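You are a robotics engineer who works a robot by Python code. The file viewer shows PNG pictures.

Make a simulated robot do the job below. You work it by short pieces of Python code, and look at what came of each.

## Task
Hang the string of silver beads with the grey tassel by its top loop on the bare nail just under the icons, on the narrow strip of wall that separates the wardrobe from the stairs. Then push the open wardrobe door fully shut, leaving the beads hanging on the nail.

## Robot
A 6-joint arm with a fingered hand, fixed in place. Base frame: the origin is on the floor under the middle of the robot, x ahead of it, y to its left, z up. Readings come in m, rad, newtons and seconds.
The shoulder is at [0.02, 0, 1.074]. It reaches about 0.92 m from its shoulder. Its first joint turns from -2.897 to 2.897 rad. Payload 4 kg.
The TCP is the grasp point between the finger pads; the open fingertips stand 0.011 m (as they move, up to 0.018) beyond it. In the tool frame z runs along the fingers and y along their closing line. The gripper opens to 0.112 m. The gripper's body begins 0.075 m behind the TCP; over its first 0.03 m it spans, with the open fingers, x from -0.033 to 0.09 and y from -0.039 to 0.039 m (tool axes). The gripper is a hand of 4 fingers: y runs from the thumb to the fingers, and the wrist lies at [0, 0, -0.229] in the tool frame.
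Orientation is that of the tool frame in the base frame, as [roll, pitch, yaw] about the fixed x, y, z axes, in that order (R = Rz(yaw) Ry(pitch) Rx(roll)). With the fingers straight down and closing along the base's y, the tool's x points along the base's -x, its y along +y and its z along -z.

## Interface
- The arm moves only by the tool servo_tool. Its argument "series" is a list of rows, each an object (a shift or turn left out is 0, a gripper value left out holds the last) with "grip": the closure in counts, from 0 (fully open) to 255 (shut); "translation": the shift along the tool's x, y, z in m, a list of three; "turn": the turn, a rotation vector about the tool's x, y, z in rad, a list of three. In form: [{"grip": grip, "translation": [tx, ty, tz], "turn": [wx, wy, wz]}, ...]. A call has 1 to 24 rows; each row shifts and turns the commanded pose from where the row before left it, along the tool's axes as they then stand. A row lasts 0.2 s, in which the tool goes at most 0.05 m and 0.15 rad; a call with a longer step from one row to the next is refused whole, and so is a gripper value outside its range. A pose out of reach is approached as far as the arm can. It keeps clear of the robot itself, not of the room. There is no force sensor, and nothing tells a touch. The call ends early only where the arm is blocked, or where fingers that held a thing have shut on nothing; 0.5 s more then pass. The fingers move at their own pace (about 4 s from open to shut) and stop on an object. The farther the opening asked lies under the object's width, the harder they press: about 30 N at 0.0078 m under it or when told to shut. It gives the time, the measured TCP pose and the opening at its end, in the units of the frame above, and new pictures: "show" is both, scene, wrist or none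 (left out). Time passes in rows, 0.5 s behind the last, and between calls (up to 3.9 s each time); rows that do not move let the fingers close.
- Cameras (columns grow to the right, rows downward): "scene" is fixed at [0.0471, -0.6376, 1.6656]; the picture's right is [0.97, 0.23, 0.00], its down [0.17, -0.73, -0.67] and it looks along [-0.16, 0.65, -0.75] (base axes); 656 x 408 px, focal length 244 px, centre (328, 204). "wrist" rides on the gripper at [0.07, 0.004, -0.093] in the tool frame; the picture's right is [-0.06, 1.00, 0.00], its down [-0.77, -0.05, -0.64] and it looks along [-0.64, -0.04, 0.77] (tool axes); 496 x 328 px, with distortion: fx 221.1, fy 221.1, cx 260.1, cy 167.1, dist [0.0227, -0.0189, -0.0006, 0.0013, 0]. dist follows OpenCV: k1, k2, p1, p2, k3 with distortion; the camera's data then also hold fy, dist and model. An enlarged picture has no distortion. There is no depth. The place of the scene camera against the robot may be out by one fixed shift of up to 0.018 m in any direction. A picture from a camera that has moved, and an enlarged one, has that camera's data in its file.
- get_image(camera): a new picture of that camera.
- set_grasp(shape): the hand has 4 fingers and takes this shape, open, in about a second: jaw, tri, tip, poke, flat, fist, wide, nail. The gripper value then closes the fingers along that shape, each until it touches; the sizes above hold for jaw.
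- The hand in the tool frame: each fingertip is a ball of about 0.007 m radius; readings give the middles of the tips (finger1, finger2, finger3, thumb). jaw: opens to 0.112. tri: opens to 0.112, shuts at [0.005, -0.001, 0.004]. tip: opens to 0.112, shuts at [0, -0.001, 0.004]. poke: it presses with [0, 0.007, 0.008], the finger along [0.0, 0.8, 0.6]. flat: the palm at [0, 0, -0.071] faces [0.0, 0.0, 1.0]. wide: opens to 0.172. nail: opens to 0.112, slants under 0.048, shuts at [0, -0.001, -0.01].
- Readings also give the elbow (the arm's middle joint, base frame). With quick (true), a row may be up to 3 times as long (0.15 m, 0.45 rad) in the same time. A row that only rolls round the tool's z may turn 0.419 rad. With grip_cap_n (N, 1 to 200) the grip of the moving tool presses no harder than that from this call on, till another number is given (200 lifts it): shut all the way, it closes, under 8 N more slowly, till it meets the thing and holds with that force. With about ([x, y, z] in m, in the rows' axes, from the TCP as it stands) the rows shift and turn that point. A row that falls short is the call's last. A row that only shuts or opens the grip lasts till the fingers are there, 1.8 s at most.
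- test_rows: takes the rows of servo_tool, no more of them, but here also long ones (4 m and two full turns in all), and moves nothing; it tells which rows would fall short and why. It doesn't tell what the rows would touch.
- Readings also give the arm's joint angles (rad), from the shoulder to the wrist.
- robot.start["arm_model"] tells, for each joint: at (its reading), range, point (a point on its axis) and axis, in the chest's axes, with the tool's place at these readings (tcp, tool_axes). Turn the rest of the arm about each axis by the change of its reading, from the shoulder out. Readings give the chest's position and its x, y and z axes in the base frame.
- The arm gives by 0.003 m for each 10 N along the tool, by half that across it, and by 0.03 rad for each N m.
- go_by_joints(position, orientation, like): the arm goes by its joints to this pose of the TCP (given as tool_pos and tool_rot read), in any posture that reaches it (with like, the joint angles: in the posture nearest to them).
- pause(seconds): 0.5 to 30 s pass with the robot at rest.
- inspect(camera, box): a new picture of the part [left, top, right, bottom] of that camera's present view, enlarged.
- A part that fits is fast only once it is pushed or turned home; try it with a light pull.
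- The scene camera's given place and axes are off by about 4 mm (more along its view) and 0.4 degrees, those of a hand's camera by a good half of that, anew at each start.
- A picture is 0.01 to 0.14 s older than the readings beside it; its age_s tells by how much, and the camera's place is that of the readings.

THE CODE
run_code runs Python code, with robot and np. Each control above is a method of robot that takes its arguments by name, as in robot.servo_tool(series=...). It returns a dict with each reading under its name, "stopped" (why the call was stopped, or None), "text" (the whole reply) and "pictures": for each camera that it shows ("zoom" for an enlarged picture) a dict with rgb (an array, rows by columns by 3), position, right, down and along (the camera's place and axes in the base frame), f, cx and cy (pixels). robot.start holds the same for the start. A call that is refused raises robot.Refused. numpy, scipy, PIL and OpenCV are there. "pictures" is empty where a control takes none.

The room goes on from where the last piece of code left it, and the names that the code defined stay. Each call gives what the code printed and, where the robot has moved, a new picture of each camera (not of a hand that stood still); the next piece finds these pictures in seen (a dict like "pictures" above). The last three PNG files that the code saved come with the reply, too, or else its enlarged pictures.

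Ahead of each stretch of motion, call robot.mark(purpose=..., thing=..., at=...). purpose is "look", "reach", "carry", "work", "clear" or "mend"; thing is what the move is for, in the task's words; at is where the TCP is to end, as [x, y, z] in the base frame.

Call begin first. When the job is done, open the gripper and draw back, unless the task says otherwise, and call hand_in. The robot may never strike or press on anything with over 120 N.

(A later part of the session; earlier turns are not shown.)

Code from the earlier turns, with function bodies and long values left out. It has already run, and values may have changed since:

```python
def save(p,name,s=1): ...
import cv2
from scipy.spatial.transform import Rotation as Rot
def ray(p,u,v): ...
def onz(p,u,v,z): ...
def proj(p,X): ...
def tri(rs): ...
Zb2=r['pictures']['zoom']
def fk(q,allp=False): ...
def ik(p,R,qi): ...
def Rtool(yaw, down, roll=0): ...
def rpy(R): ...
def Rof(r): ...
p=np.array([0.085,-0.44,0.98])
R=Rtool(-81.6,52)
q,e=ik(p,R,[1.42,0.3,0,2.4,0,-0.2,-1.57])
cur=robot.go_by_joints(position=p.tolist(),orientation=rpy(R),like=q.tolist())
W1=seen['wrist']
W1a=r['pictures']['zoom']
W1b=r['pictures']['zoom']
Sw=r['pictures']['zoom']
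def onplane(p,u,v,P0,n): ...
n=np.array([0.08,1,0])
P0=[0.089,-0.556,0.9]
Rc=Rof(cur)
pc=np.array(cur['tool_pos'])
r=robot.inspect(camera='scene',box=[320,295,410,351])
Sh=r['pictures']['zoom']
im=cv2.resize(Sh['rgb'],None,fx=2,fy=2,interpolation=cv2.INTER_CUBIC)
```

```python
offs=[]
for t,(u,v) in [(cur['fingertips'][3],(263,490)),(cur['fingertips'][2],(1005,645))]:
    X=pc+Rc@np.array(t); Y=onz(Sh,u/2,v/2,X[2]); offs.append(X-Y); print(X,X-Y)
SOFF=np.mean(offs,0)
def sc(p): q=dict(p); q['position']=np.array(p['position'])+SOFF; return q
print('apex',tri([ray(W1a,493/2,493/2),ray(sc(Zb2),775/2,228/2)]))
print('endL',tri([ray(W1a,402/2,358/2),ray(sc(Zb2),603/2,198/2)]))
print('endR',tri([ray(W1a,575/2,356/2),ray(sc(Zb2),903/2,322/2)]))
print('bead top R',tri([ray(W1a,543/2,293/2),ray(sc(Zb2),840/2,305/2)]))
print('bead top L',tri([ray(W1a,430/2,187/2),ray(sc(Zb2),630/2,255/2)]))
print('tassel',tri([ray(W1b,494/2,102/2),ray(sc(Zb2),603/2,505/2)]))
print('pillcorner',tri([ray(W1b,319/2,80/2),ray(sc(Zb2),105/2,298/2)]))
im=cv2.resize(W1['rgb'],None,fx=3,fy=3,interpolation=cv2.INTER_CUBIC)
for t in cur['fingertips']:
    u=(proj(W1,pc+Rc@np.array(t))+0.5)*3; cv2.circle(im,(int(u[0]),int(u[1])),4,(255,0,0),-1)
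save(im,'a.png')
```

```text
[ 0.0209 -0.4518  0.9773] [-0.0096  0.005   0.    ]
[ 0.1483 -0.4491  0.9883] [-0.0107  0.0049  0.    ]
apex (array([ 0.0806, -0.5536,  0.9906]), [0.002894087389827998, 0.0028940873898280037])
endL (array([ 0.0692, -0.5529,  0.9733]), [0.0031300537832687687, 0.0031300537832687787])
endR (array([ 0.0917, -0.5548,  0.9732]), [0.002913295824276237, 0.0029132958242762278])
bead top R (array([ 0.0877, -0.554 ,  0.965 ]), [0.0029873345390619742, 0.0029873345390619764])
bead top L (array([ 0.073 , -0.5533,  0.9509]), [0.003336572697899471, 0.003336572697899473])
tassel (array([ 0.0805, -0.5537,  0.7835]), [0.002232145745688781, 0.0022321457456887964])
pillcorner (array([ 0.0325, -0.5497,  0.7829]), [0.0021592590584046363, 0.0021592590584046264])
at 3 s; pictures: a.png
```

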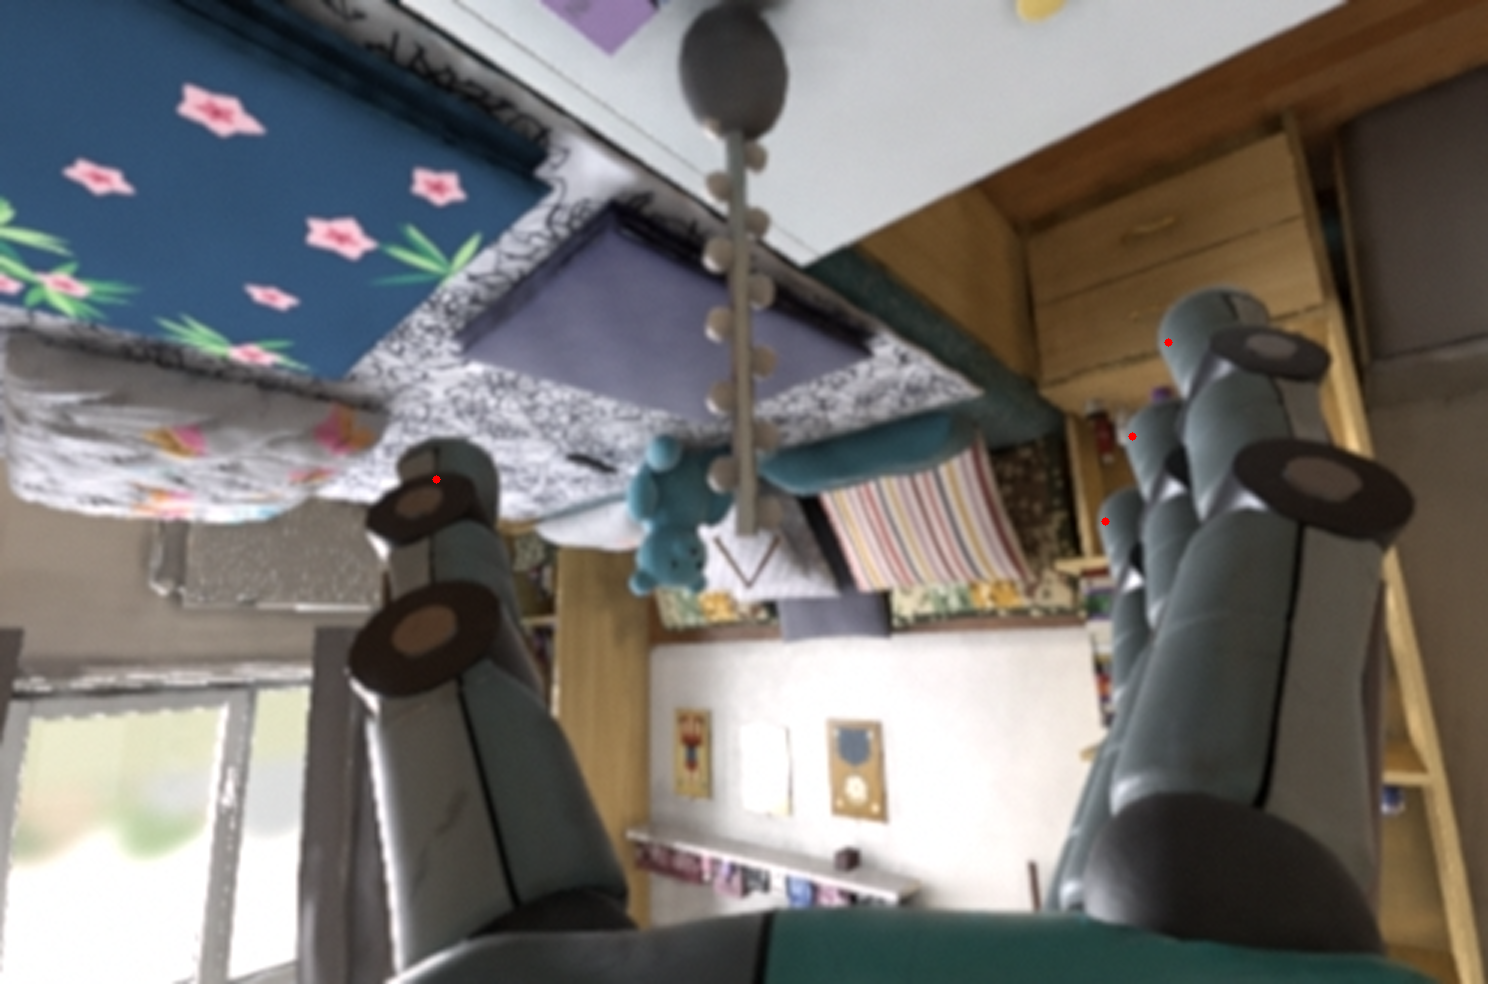

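```python
B=np.array([0.0795,-0.554,0.893])
qc=np.array(cur['joint angles'])
for yaw in (-92,-95):
  Rg=Rtool(yaw,0); pg=B-0.003*Rg[:,2]
  print('grasp',ik(pg,Rg,[1.45,1.2,0,2.2,-0.5,-1.9,-2.1]))
  for back,up,dn in [(0.02,0,0),(0.03,0.003,3),(0.03,0.005,5),(0.04,0.01,6)]:
    pp=pg-back*Rg[:,2]+[0,0,up]
    print(yaw,back,up,dn,ik(pp,Rtool(yaw,dn),[1.45,1.2,0,2.2,-0.5,-1.9,-2.1]))
Rg=Rtool(-94.5,0); pg=B-0.003*Rg[:,2]; pp=pg-0.03*Rg[:,2]+[0,0,0.003]; Rp=Rtool(-94,3)
qp,e=ik(pp,Rp,[1.45,1.2,0,2.2,-0.5,-1.9,-2.1])
for s in np.linspace(0,1,11):
    p,R,pts=fk(qc+(qp-qc)*s,True)
    print(round(s,1),p,'rod',R.T@(B-p),'apex',R.T@(np.array([0.0795,-0.554,0.991])-p),'cam',p+R@[0.09,0,-0.09])
```

```text
grasp (array([ 1.4685,  1.1871,  0.    ,  2.2391, -0.457 , -1.886 , -2.0081]), 1.9954276419974396e-13)
-92 0.02 0 0 (array([ 1.4517,  1.1945,  0.    ,  2.2994, -0.4226, -1.954 , -1.9659]), 1.3793689904762104e-09)
-92 0.03 0.003 3 (array([ 1.4537,  1.1607,  0.    ,  2.3544, -0.452 , -1.9244, -1.9901]), 3.526725498581104e-12)
-92 0.03 0.005 5 (array([ 1.4622,  1.1349,  0.    ,  2.3696, -0.4876, -1.8797, -2.026 ]), 4.3121059119007624e-11)
-92 0.04 0.01 6 (array([ 1.4581,  1.1153,  0.    ,  2.4129, -0.4902, -1.8868, -2.0246]), 1.4680763066803023e-08)
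grasp (array([ 1.4627,  1.2028,  0.    ,  2.2273, -0.6076, -1.9178, -2.1499]), 5.452069687004296e-11)
-95 0.02 0 0 (array([ 1.4415,  1.2079,  0.    ,  2.2875, -0.5658, -1.9833, -2.0977]), 1.5629255228078474e-10)
-95 0.03 0.003 3 (array([ 1.4425,  1.1761,  0.    ,  2.3426, -0.6025, -1.9574, -2.1265]), 5.148402468264934e-13)
-95 0.03 0.005 5 (array([ 1.4519,  1.1527,  0.    ,  2.3582, -0.6456, -1.9166, -2.1691]), 1.0519760193417672e-11)
-95 0.04 0.01 6 (array([ 1.4458,  1.1335,  0.    ,  2.4016, -0.6489, -1.9248, -2.1666]), 4.650533943108824e-09)
0.0 [ 0.0849 -0.44    0.9802] rod [-0.0345 -0.0216  0.1378] apex [-0.0949 -0.0219  0.0605] cam [ 0.0667 -0.315   0.9957]
0.1 [ 0.1031 -0.4621  0.9695] rod [-0.0102 -0.0423  0.1138] apex [-0.0774 -0.0408  0.0425] cam [ 0.0782 -0.3374  0.9733]
0.2 [ 0.1185 -0.4813  0.9601] rod [ 0.0085 -0.0568  0.0895] apex [-0.0651 -0.0538  0.0249] cam [ 0.0894 -0.3577  0.9519]
0.3 [ 0.1303 -0.4976  0.9518] rod [ 0.0212 -0.0656  0.0668] apex [-0.0582 -0.0618  0.0095] cam [ 0.0994 -0.3758  0.9314]
0.4 [ 0.1378 -0.5112  0.9442] rod [ 0.0282 -0.0695  0.0472] apex [-0.0563 -0.0652 -0.0022] cam [ 0.1076 -0.3918  0.912 ]
0.5 [ 0.1405 -0.5218  0.9371] rod [ 0.0303 -0.0689  0.0322] apex [-0.0585 -0.0645 -0.0092] cam [ 0.1132 -0.4053  0.8936]
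0.6 [ 0.1382 -0.5294  0.93  ] rod [ 0.0283 -0.0641  0.0225] apex [-0.0638 -0.0599 -0.0109] cam [ 0.1157 -0.4163  0.8761]
0.7 [ 0.1308 -0.5335  0.9225] rod [ 0.0235 -0.0551  0.0184] apex [-0.071  -0.0514 -0.0072] cam [ 0.1147 -0.4243  0.8592]
0.8 [ 0.1187 -0.5339  0.9144] rod [ 0.0169 -0.0417  0.0194] apex [-0.0793 -0.0388  0.0012] cam [ 0.1098 -0.4291  0.8427]
0.9 [ 0.1022 -0.5299  0.9056] rod [ 0.0094 -0.0235  0.0248] apex [-0.0879 -0.0219  0.0134] cam [ 0.1011 -0.43    0.8266]
1.0 [ 0.0821 -0.5211  0.896 ] rod [ 0.0013 -0.0003  0.0331] apex [-0.0966 -0.0003  0.028 ] cam [ 0.0887 -0.4267  0.8108]
at 3 s; pictures: none, as the robot has not moved
```

```python
hd=np.degrees(np.arctan2(B[1],B[0]-0.02)); h=Rtool(hd,0)[:,2]
pp=B-0.05*h+[0,0,0.01]; Rp=Rtool(hd,7)
qp,e=ik(pp,Rp,[1.45,1.2,0,2.2,0,-1.9,-1.57]);print(hd,qp,e)
for s in np.linspace(0,1,11):
    p,R,pts=fk(qc+(qp-qc)*s,True)
    print(round(s,1),p,'rod',R.T@(B-p),'apex',R.T@(np.array([0.0795,-0.554,0.991])-p),'cam',p+R@[0.09,0,-0.09],'wrist',pts[5])
```

```text
-83.8698899448782 [ 1.4638  1.082   0.      2.4505  0.0003 -1.8396 -1.5705] 5.177996656670345e-11
0.0 [ 0.0849 -0.44    0.9802] rod [-0.0345 -0.0216  0.1378] apex [-0.0949 -0.0219  0.0605] cam [ 0.0667 -0.315   0.9957] wrist [ 0.0649 -0.3004  1.1604]
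0.1 [ 0.086  -0.4592  0.9688] rod [-0.0172 -0.0197  0.1187] apex [-0.0835 -0.0199  0.0465] cam [ 0.0681 -0.3333  0.9743] wrist [ 0.0645 -0.306   1.1374]
0.2 [ 0.0866 -0.4758  0.9581] rod [-0.0045 -0.0177  0.1004] apex [-0.0762 -0.0178  0.0335] cam [ 0.069  -0.3498  0.9536] wrist [ 0.0637 -0.3099  1.114 ]
0.3 [ 0.0866 -0.4896  0.9481] rod [ 0.0041 -0.0156  0.0835] apex [-0.0726 -0.0158  0.0225] cam [ 0.0696 -0.3643  0.9337] wrist [ 0.0627 -0.3121  1.0905]
0.4 [ 0.0861 -0.5006  0.939 ] rod [ 0.0091 -0.0135  0.0689] apex [-0.0722 -0.0136  0.0141] cam [ 0.0698 -0.3768  0.9147] wrist [ 0.0614 -0.3125  1.0668]
0.5 [ 0.0852 -0.5087  0.9307] rod [ 0.0111 -0.0114  0.057 ] apex [-0.0742 -0.0114  0.0088] cam [ 0.0696 -0.3871  0.8967] wrist [ 0.0599 -0.3111  1.0433]
0.6 [ 0.0838 -0.5138  0.9233] rod [ 0.0108 -0.0092  0.0484] apex [-0.078  -0.0092  0.007 ] cam [ 0.069  -0.3952  0.8797] wrist [ 0.0582 -0.308   1.0199]
0.7 [ 0.0819 -0.516   0.9168] rod [ 0.0092 -0.0069  0.0434] apex [-0.0826 -0.007   0.0091] cam [ 0.0681 -0.401   0.864 ] wrist [ 0.0563 -0.3032  0.9968]
0.8 [ 0.0797 -0.5151  0.9112] rod [ 0.0069 -0.0047  0.0422] apex [-0.0873 -0.0047  0.0151] cam [ 0.0668 -0.4045  0.8495] wrist [ 0.0543 -0.2966  0.9742]
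0.9 [ 0.0771 -0.5112  0.9066] rod [ 0.0048 -0.0024  0.0447] apex [-0.0912 -0.0024  0.0251] cam [ 0.0653 -0.4057  0.8364] wrist [ 0.0521 -0.2884  0.9521]
1.0 [ 0.0742 -0.5043  0.903 ] rod [0.0038 0.     0.0508] apex [-0.0934  0.      0.0389] cam [ 0.0635 -0.4046  0.8246] wrist [ 0.0499 -0.2785  0.9308]
at 3 s; pictures: none, as the robot has not moved
```

```python
robot.mark(purpose='reach',thing='string of silver beads',at=pp.tolist())
cur=robot.go_by_joints(position=pp.tolist(),orientation=rpy(Rp),like=qp.tolist());print(cur['text'])
r=robot.inspect(camera='scene',box=[305,346,405,408]); Sh=r['pictures']['zoom']
Rc=Rof(cur);pc=np.array(cur['tool_pos'])
im=cv2.resize(Sh['rgb'],None,fx=2,fy=2,interpolation=cv2.INTER_CUBIC)
for t in cur['fingertips']:
    u=proj(sc(Sh),pc+Rc@np.array(t))*2; cv2.circle(im,(int(u[0]),int(u[1])),4,(255,0,0),-1)
save(im,'a.png')
W2=robot.get_image(camera='wrist')['pictures']['wrist']; save(W2,'b.png',3)
```

```text
time: 5.6
tool_pos: [0.0745, -0.5029, 0.9027]
tool_rot: [3.116, 1.45, 1.653]
finger_gap: 0.1119
shape: jaw
fingertips: [[0.0192, 0.0621, 0.0042], [0.0003, 0.0621, 0.0055], [-0.0192, 0.062, 0.0048], [0.0002, -0.0644, 0.0037]]
joint angles: [1.464, 1.082, 0.0, 2.45, -0.003, -1.841, -1.573]
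elbow: [0.0596, -0.3587, 1.2246]
chest position: [-0.0004, 0.0007, 1.0748]
chest axes: [[1.0, 0.0, 0.0], [0.0, 1.0, 0.0], [0.0, 0.0, 1.0]]
at 6 s; pictures: scene, wrist, a.png, b.png
```

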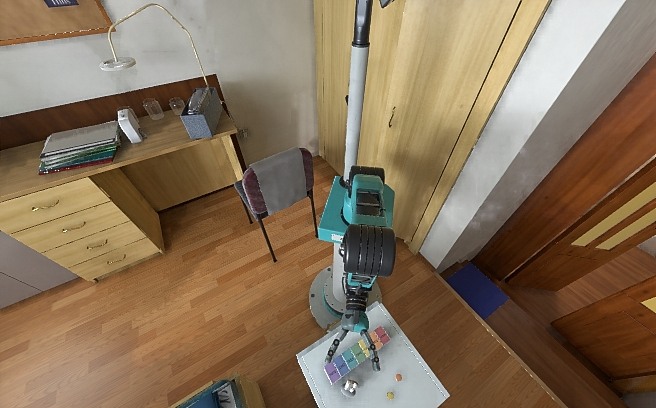

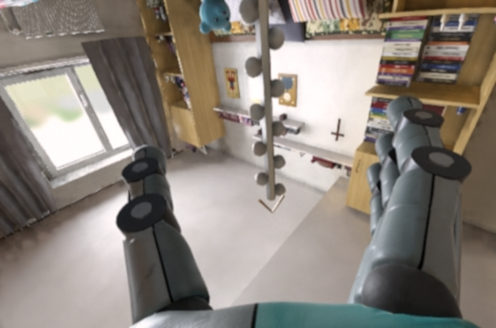

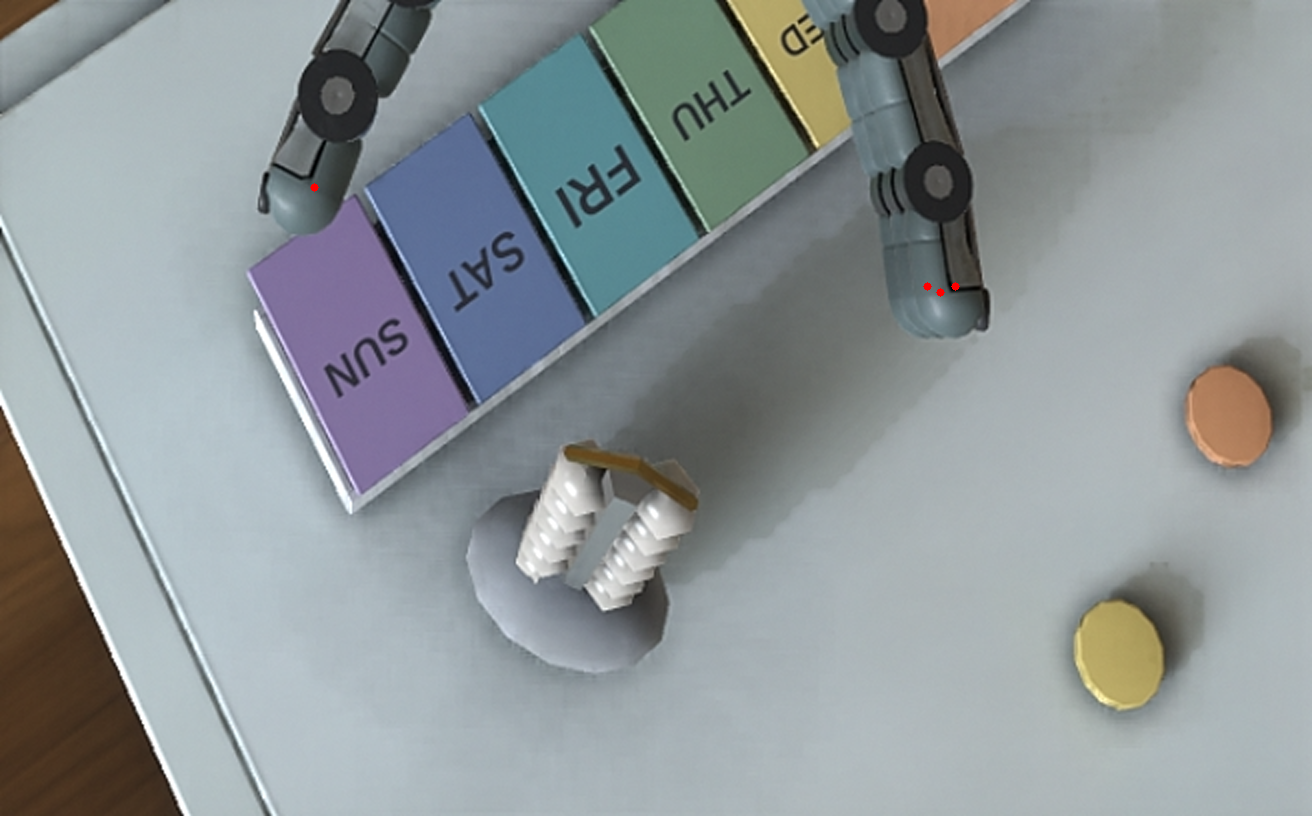

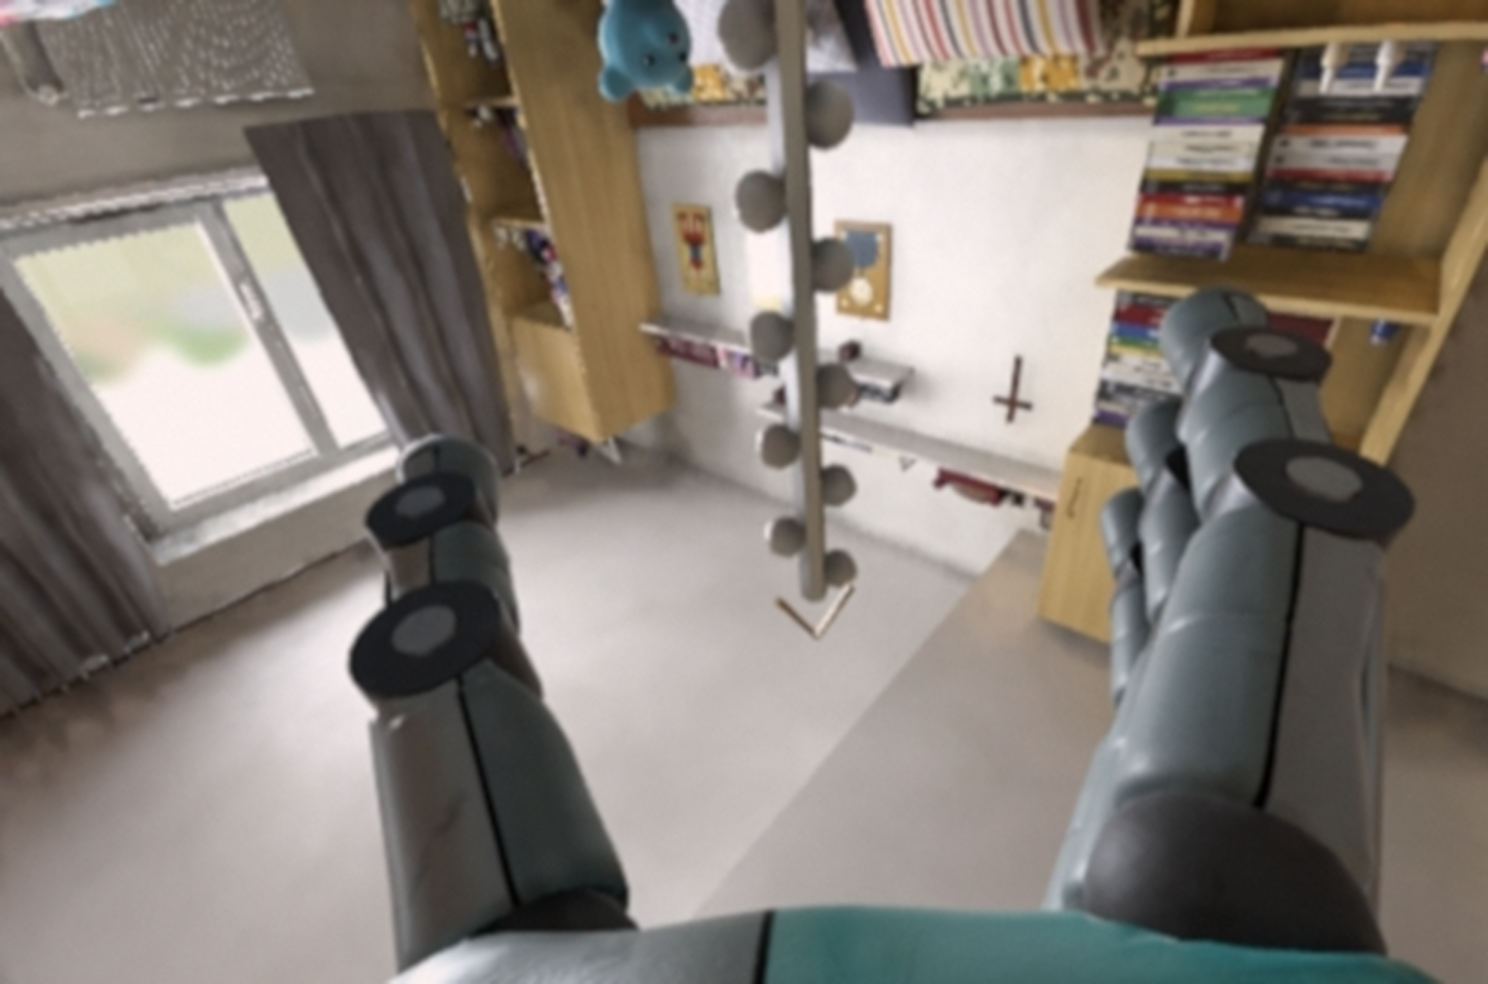

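```python
def r3(p,u,v): return ray(p,u/3-0.5,v/3-0.5)
print('apex',tri([ray(W1a,493/2,493/2),r3(W2,817,635)]))
print('b1',tri([ray(W1a,543/2,293/2),r3(W2,838,567)]))
print('b2',tri([ray(W1a,430/2,187/2),r3(W2,784,537)]))
print('b6',tri([ray(W1b,477/2,458/2),r3(W2,771,335)]))
print('b8',tri([ray(W1b,473/2,360/2),r3(W2,763,200)]))
print('b9',tri([ray(W1b,528/2,315/2),r3(W2,823,114)]))
print('with scene apex',tri([ray(sc(Sh),641/2,466/2),r3(W2,817,635)]))
for t,(u,v) in [(cur['fingertips'][3],(305,198)),(cur['fingertips'][2],(948,301))]:
    X=pc+Rc@np.array(t); Y=onz(Sh,u/2,v/2,X[2]); print(X,X-Y)
print(onz(Sh,641/2,466/2,0.99),onz(Sh,568/2,580/2,0.78))
print(W2['position'],Rc.T@(W2['position']-pc))
```

```text
apex (array([ 0.0835, -0.5519,  0.9909]), [8.259403045180175e-05, 8.259403045177606e-05])
b1 (array([ 0.0906, -0.5524,  0.9655]), [0.00010079227980568766, 0.00010079227980565521])
b2 (array([ 0.076 , -0.5509,  0.9517]), [0.00027858705742945676, 0.00027858705742945107])
b6 (array([ 0.0761, -0.5508,  0.8948]), [0.0002886791111668486, 0.00028867911116683807])
b8 (array([ 0.0761, -0.5512,  0.8667]), [0.0007989727567140362, 0.0007989727567140413])
b9 (array([ 0.0901, -0.5521,  0.8525]), [0.0001672812672190103, 0.00016728126721901338])
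with scene apex (array([ 0.0807, -0.5534,  0.9915]), [0.0029860899078730466, 0.0029860899078730666])
[ 0.0109 -0.5134  0.9019] [-0.0088  0.0071  0.    ]
[ 0.1368 -0.5033  0.9214] [-0.009   0.0077  0.    ]
[ 0.088  -0.5587  0.99  ] [ 0.0884 -0.5581  0.78  ]
[ 0.0676 -0.4033  0.8445] [ 0.0698  0.0037 -0.092 ]
at 6 s; pictures: none, as the robot has not moved
```

```python
CMD=[pp.copy(),Rp.copy()]
def rows_from(poses,grips=None,start=None):
    p,R=start if start is not None else CMD
    rows=[]
    for i,(a,b) in enumerate(poses):
        row={'translation':(R.T@(a-p)).tolist(),'turn':Rot.from_matrix(R.T@b).as_rotvec().tolist()}
        if grips is not None and grips[i] is not None: row['grip']=int(grips[i])
        rows.append(row);p,R=a,b
    return rows
def line(p1,R1,n,start=None,ease=True):
    p,R=start if start is not None else CMD
    w=Rot.from_matrix(R.T@R1).as_rotvec();out=[]
    for i in range(1,n+1):
        s=i/n
        if ease: s=0.5*s+0.5*(3*s*s-2*s**3)
        out.append((p+(np.array(p1)-p)*s,R@Rot.from_rotvec(w*s).as_matrix()))
    return out
def run(poses,grips=None,**kw):
    global cur
    cur=robot.servo_tool(series=rows_from(poses,grips),**kw)
    CMD[0],CMD[1]=poses[-1][0].copy(),poses[-1][1].copy()
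    print(cur['text']);print('stopped',cur['stopped'],'err',np.array(cur['tool_pos'])-CMD[0],Rot.from_matrix(CMD[1].T@Rof(cur)).as_rotvec())
    return cur
B=np.array([0.0803,-0.5518,0.894]);Rg=Rtool(-95,0);pg=B-0.0035*Rg[:,2]
P=line(pg,Rg,10)
t=robot.test_rows(series=rows_from(P,[140]*10));print(t['text'])
```

```text
every row is in reach
fingertips at the last pose, as now bent (base frame): [[0.142, -0.559, 0.875], [0.142, -0.559, 0.894], [0.142, -0.559, 0.913], [0.017, -0.546, 0.894]]
at 6 s; pictures: scene, wrist
```

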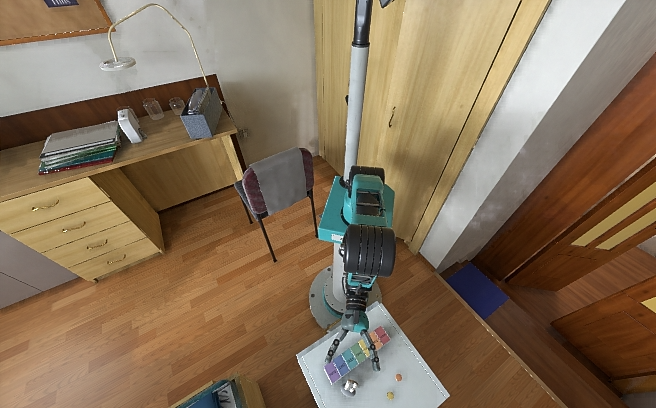

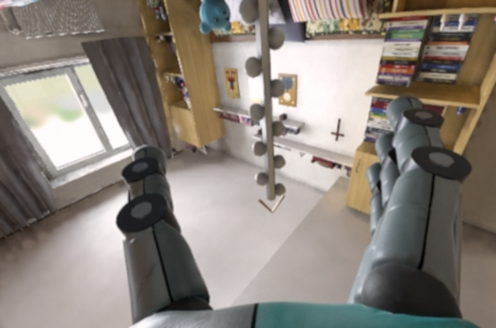

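```python
robot.mark(purpose='reach',thing='string of silver beads',at=pg.tolist())
run(P,[140]*10)
def scene_hand(box,name):
    global Sh,Rc,pc
    r=robot.inspect(camera='scene',box=box); Sh=r['pictures']['zoom']
    Rc=Rof(cur);pc=np.array(cur['tool_pos'])
    im=cv2.resize(Sh['rgb'],None,fx=2,fy=2,interpolation=cv2.INTER_CUBIC)
    for t in cur['fingertips']:
        u=proj(sc(Sh),pc+Rc@np.array(t))*2; cv2.circle(im,(int(u[0]),int(u[1])),3,(255,0,0),-1)
    save(im,name)
scene_hand([315,364,385,408],'a.png')
W3=robot.get_image(camera='wrist')['pictures']['wrist']; save(W3,'b.png',3)
```

```text
time: 7.9
tool_pos: [0.0793, -0.5486, 0.8942]
tool_rot: [2.178, 1.569, 0.521]
finger_gap: 0.0499
shape: jaw
fingertips: [[0.0189, 0.0313, 0.0043], [0.0, 0.0308, 0.0039], [-0.0198, 0.0307, 0.0038], [0.0003, -0.0332, 0.0031]]
joint angles: [1.459, 1.203, 0.0, 2.234, -0.614, -1.927, -2.154]
elbow: [0.0624, -0.3759, 1.1779]
joints allow a turn about the tool's z of: [5.061, -0.873]
chest position: [-0.0004, 0.0007, 1.0748]
chest axes: [[1.0, 0.0, 0.0], [0.0, 1.0, 0.0], [0.0, 0.0, 1.0]]
stopped None err [-0.0013 -0.0003  0.0002] [-0.0011  0.001   0.0015]
at 8 s; pictures: scene, wrist, a.png, b.png
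```

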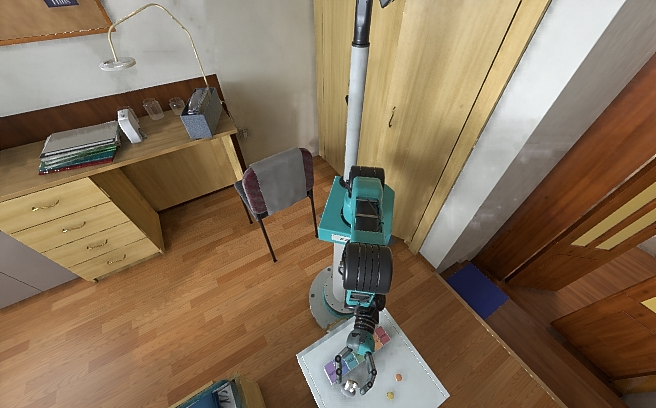

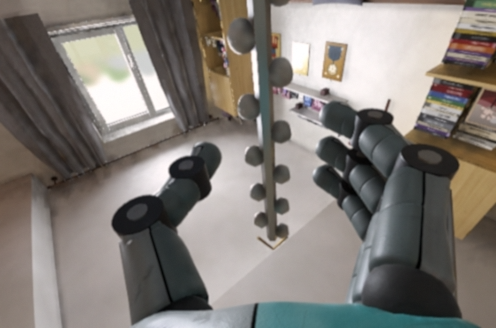

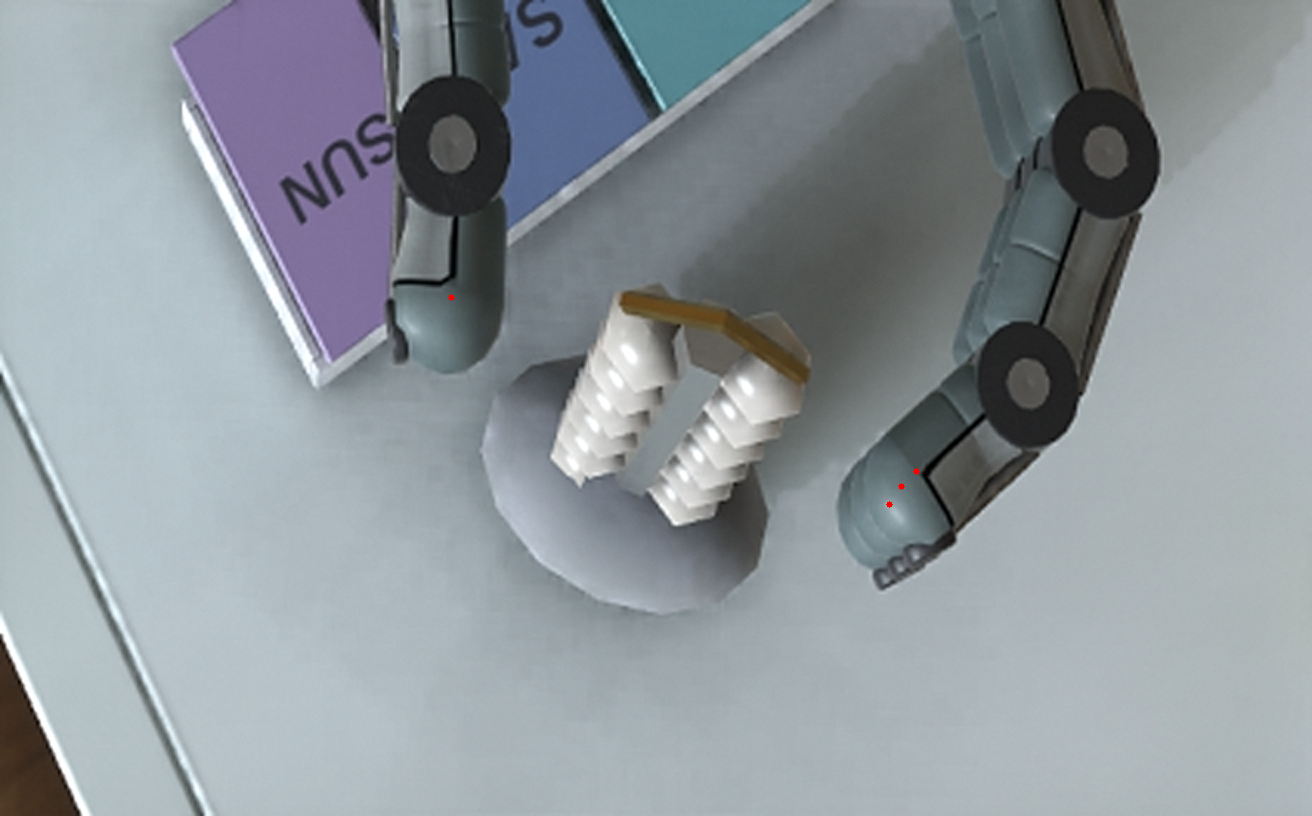

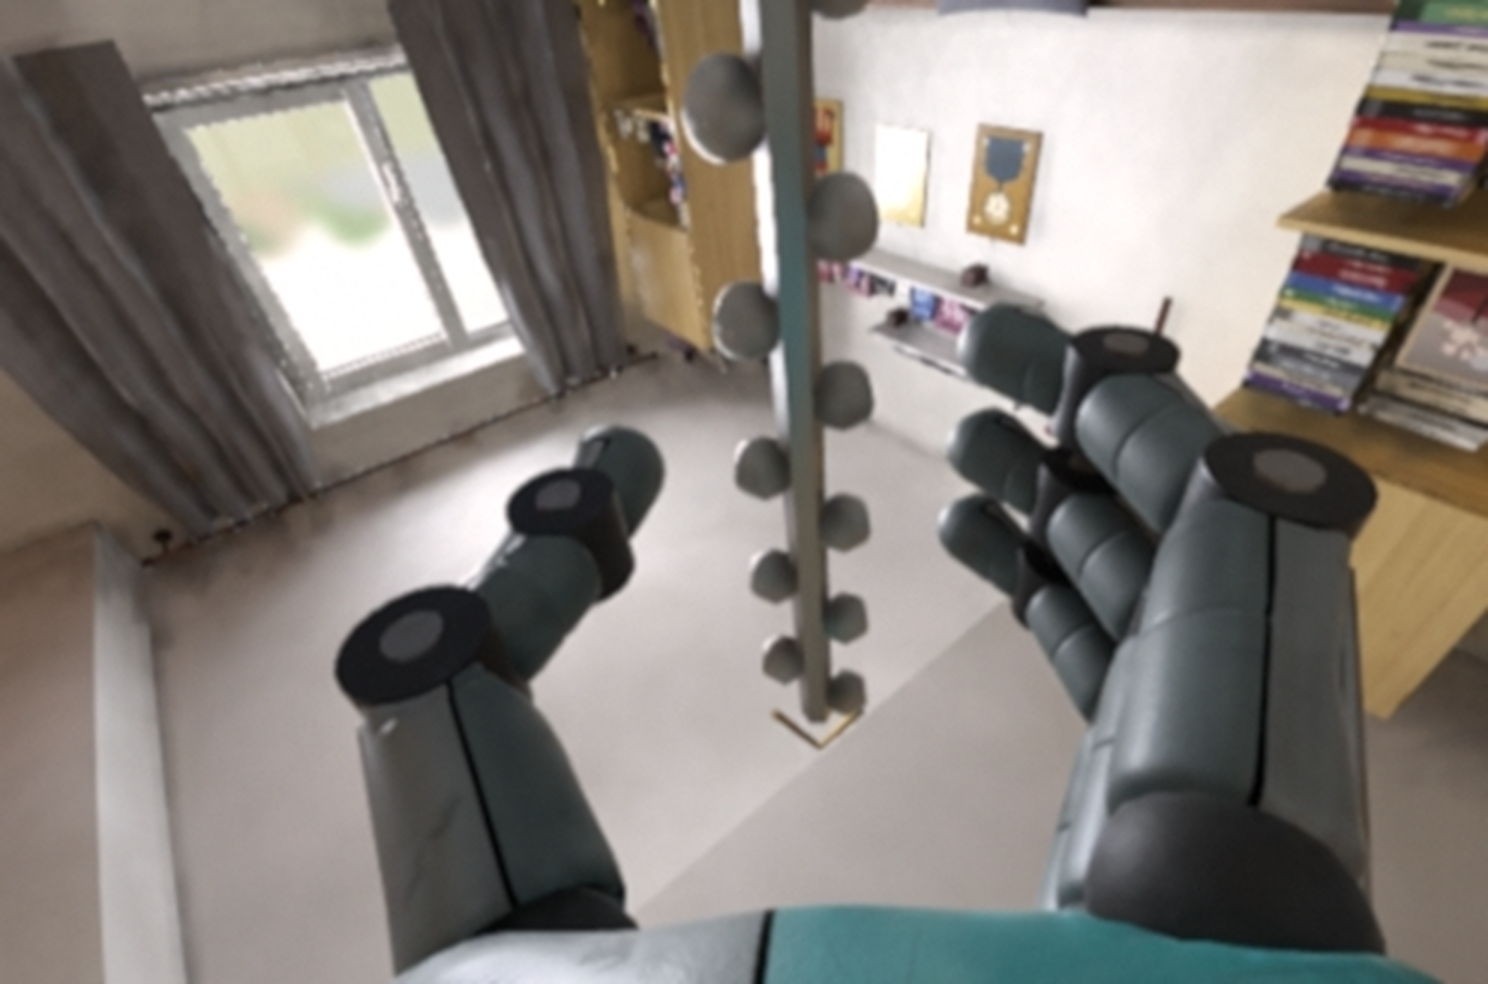

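```python
robot.mark(purpose='reach',thing='string of silver beads',at=pg.tolist())
cur=robot.servo_tool(series=[{'grip':255}],grip_cap_n=15);print(cur['text'])
scene_hand([315,364,385,408],'a.png')
W4=robot.get_image(camera='wrist')['pictures']['wrist']; save(W4,'b.png',3)
```

```text
time: 10.6
tool_pos: [0.0794, -0.5485, 0.8941]
tool_rot: [2.317, 1.57, 0.657]
finger_gap: 0.0041
shape: jaw
fingertips: [[0.0188, 0.0068, 0.0039], [0.0005, 0.0076, 0.0037], [-0.0188, 0.0066, 0.0034], [0.0001, -0.0089, 0.0012]]
joint angles: [1.459, 1.203, 0.0, 2.236, -0.613, -1.927, -2.152]
elbow: [0.064, -0.3747, 1.1792]
joints allow a turn about the tool's z of: [5.061, -0.873]
chest position: [-0.0004, 0.0007, 1.0748]
chest axes: [[1.0, 0.0, 0.0], [0.0, 1.0, 0.0], [0.0, 0.0, 1.0]]
at 11 s; pictures: scene, wrist, a.png, b.png
```

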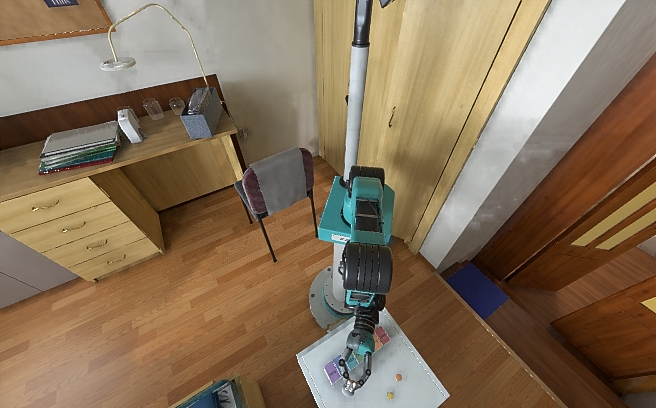

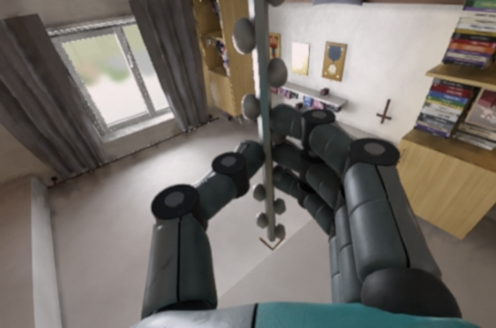

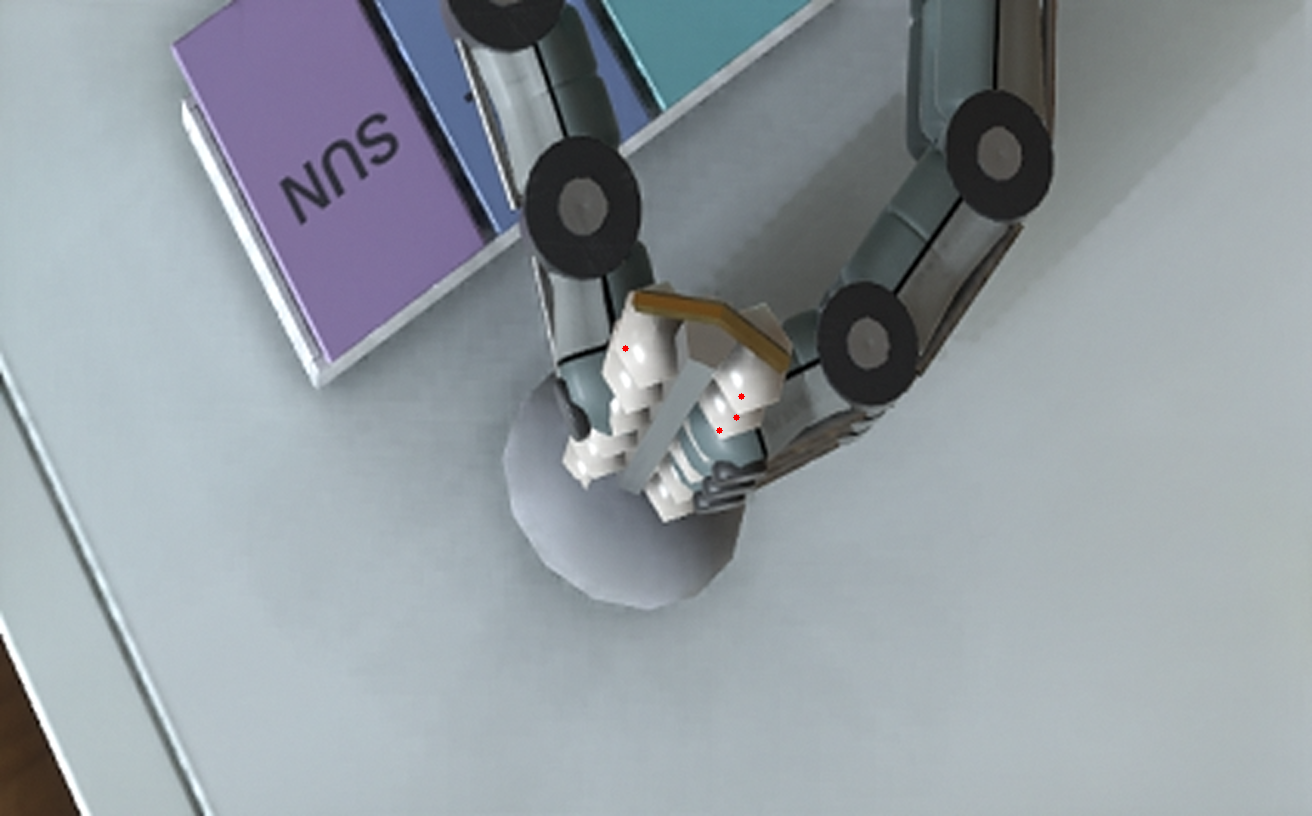

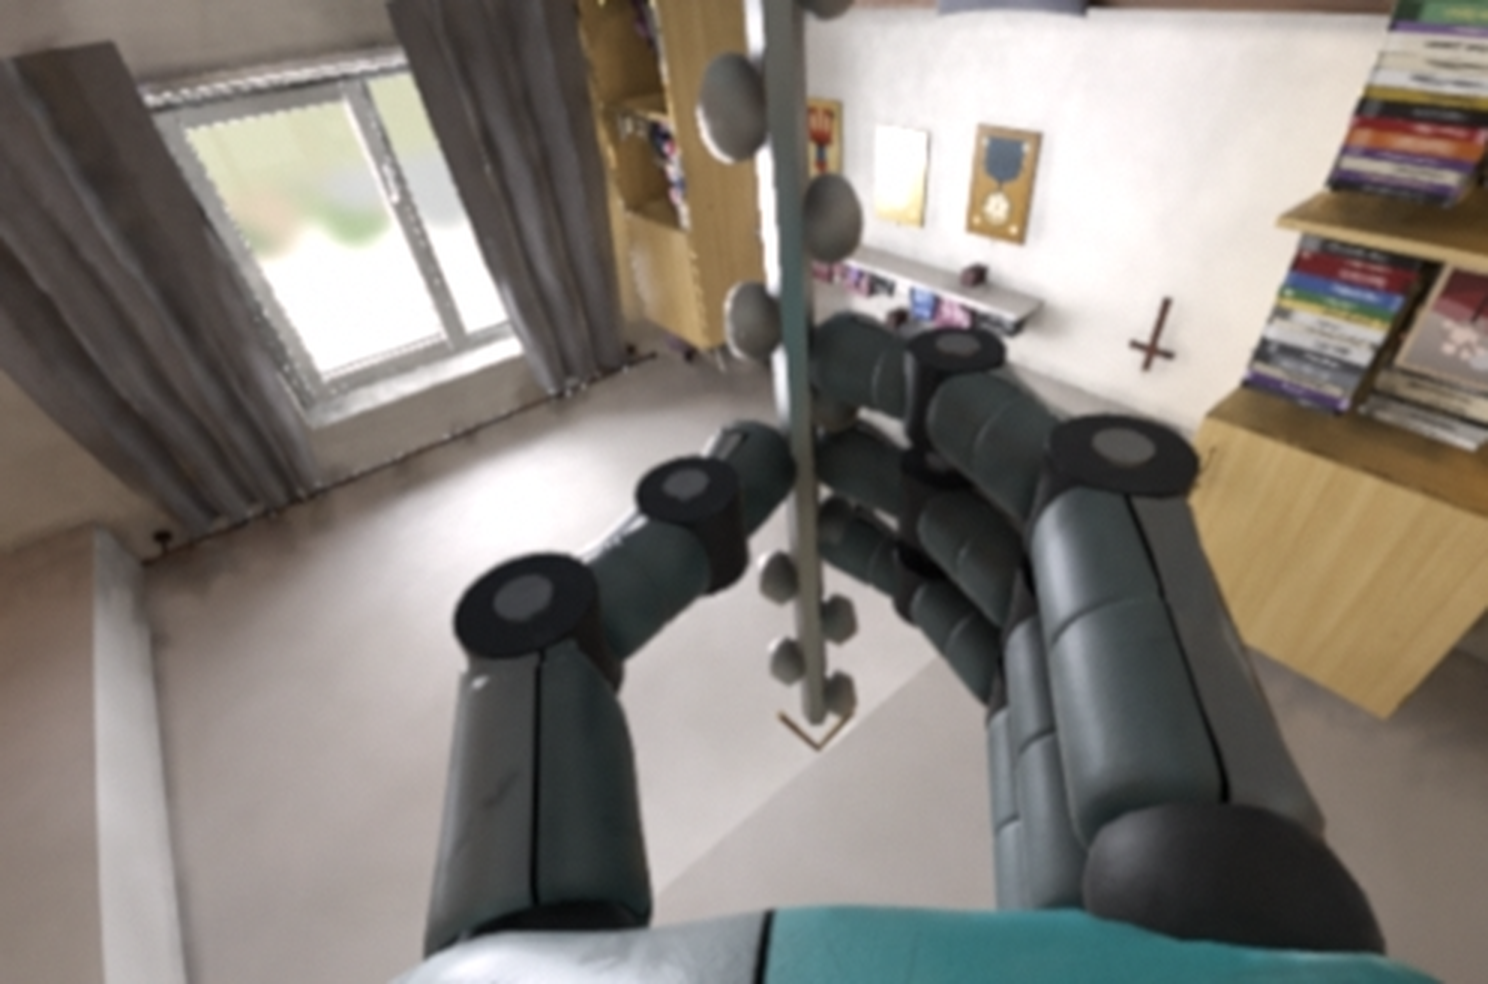

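```python
pl=pg+[0,0,0.07]; hd=np.degrees(np.arctan2(pl[1],pl[0]-0.02)); Rl=Rtool(hd,0)
P=line(pl,Rl,7)
q=np.array(cur['joint angles'])
for a,b in P: q,e=ik(a,b,q);print(q,round(e,4))
robot.mark(purpose='carry',thing='string of silver beads',at=pl.tolist())
run(P)
scene_hand([315,364,385,408],'a.png')
W5=robot.get_image(camera='wrist')['pictures']['wrist']; save(W5,'b.png',3)
```

```text
[ 1.4629  1.1761  0.      2.2536 -0.5581 -1.907  -2.1033] 0.0
[ 1.4677  1.1404  0.      2.2759 -0.4868 -1.8795 -2.0378] 0.0
[ 1.4714  1.098   0.      2.2996 -0.3961 -1.8473 -1.9533] 0.0
[ 1.4725  1.0537  0.      2.3215 -0.2914 -1.8144 -1.854 ] 0.0
[ 1.4702  1.0127  0.      2.3394 -0.1808 -1.7848 -1.7476] 0.0
[ 1.4655  0.9795  0.      2.3526 -0.0774 -1.762  -1.6468] 0.0
[ 1.4607  0.9578  0.      2.3607  0.0003 -1.7477 -1.5704] 0.0
time: 12.4
tool_pos: [0.0807, -0.5479, 0.9644]
tool_rot: [1.916, 1.569, 0.455]
finger_gap: 0.0036
shape: jaw
fingertips: [[0.0188, 0.0068, 0.0039], [0.0005, 0.0076, 0.0037], [-0.0188, 0.0066, 0.0034], [0.0001, -0.0089, 0.0012]]
joint angles: [1.461, 0.955, 0.0, 2.363, 0.003, -1.745, -1.566]
elbow: [0.0562, -0.3372, 1.2696]
joints allow a turn about the tool's z of: [4.538, -1.396]
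chest position: [-0.0004, 0.0007, 1.0748]
chest axes: [[1.0, 0.0, 0.0], [0.0, 1.0, 0.0], [0.0, 0.0, 1.0]]
stopped None err [0.0001 0.0004 0.0004] [0.0003 0.0006 0.0017]
at 12 s; pictures: scene, wrist, a.png, b.png
```

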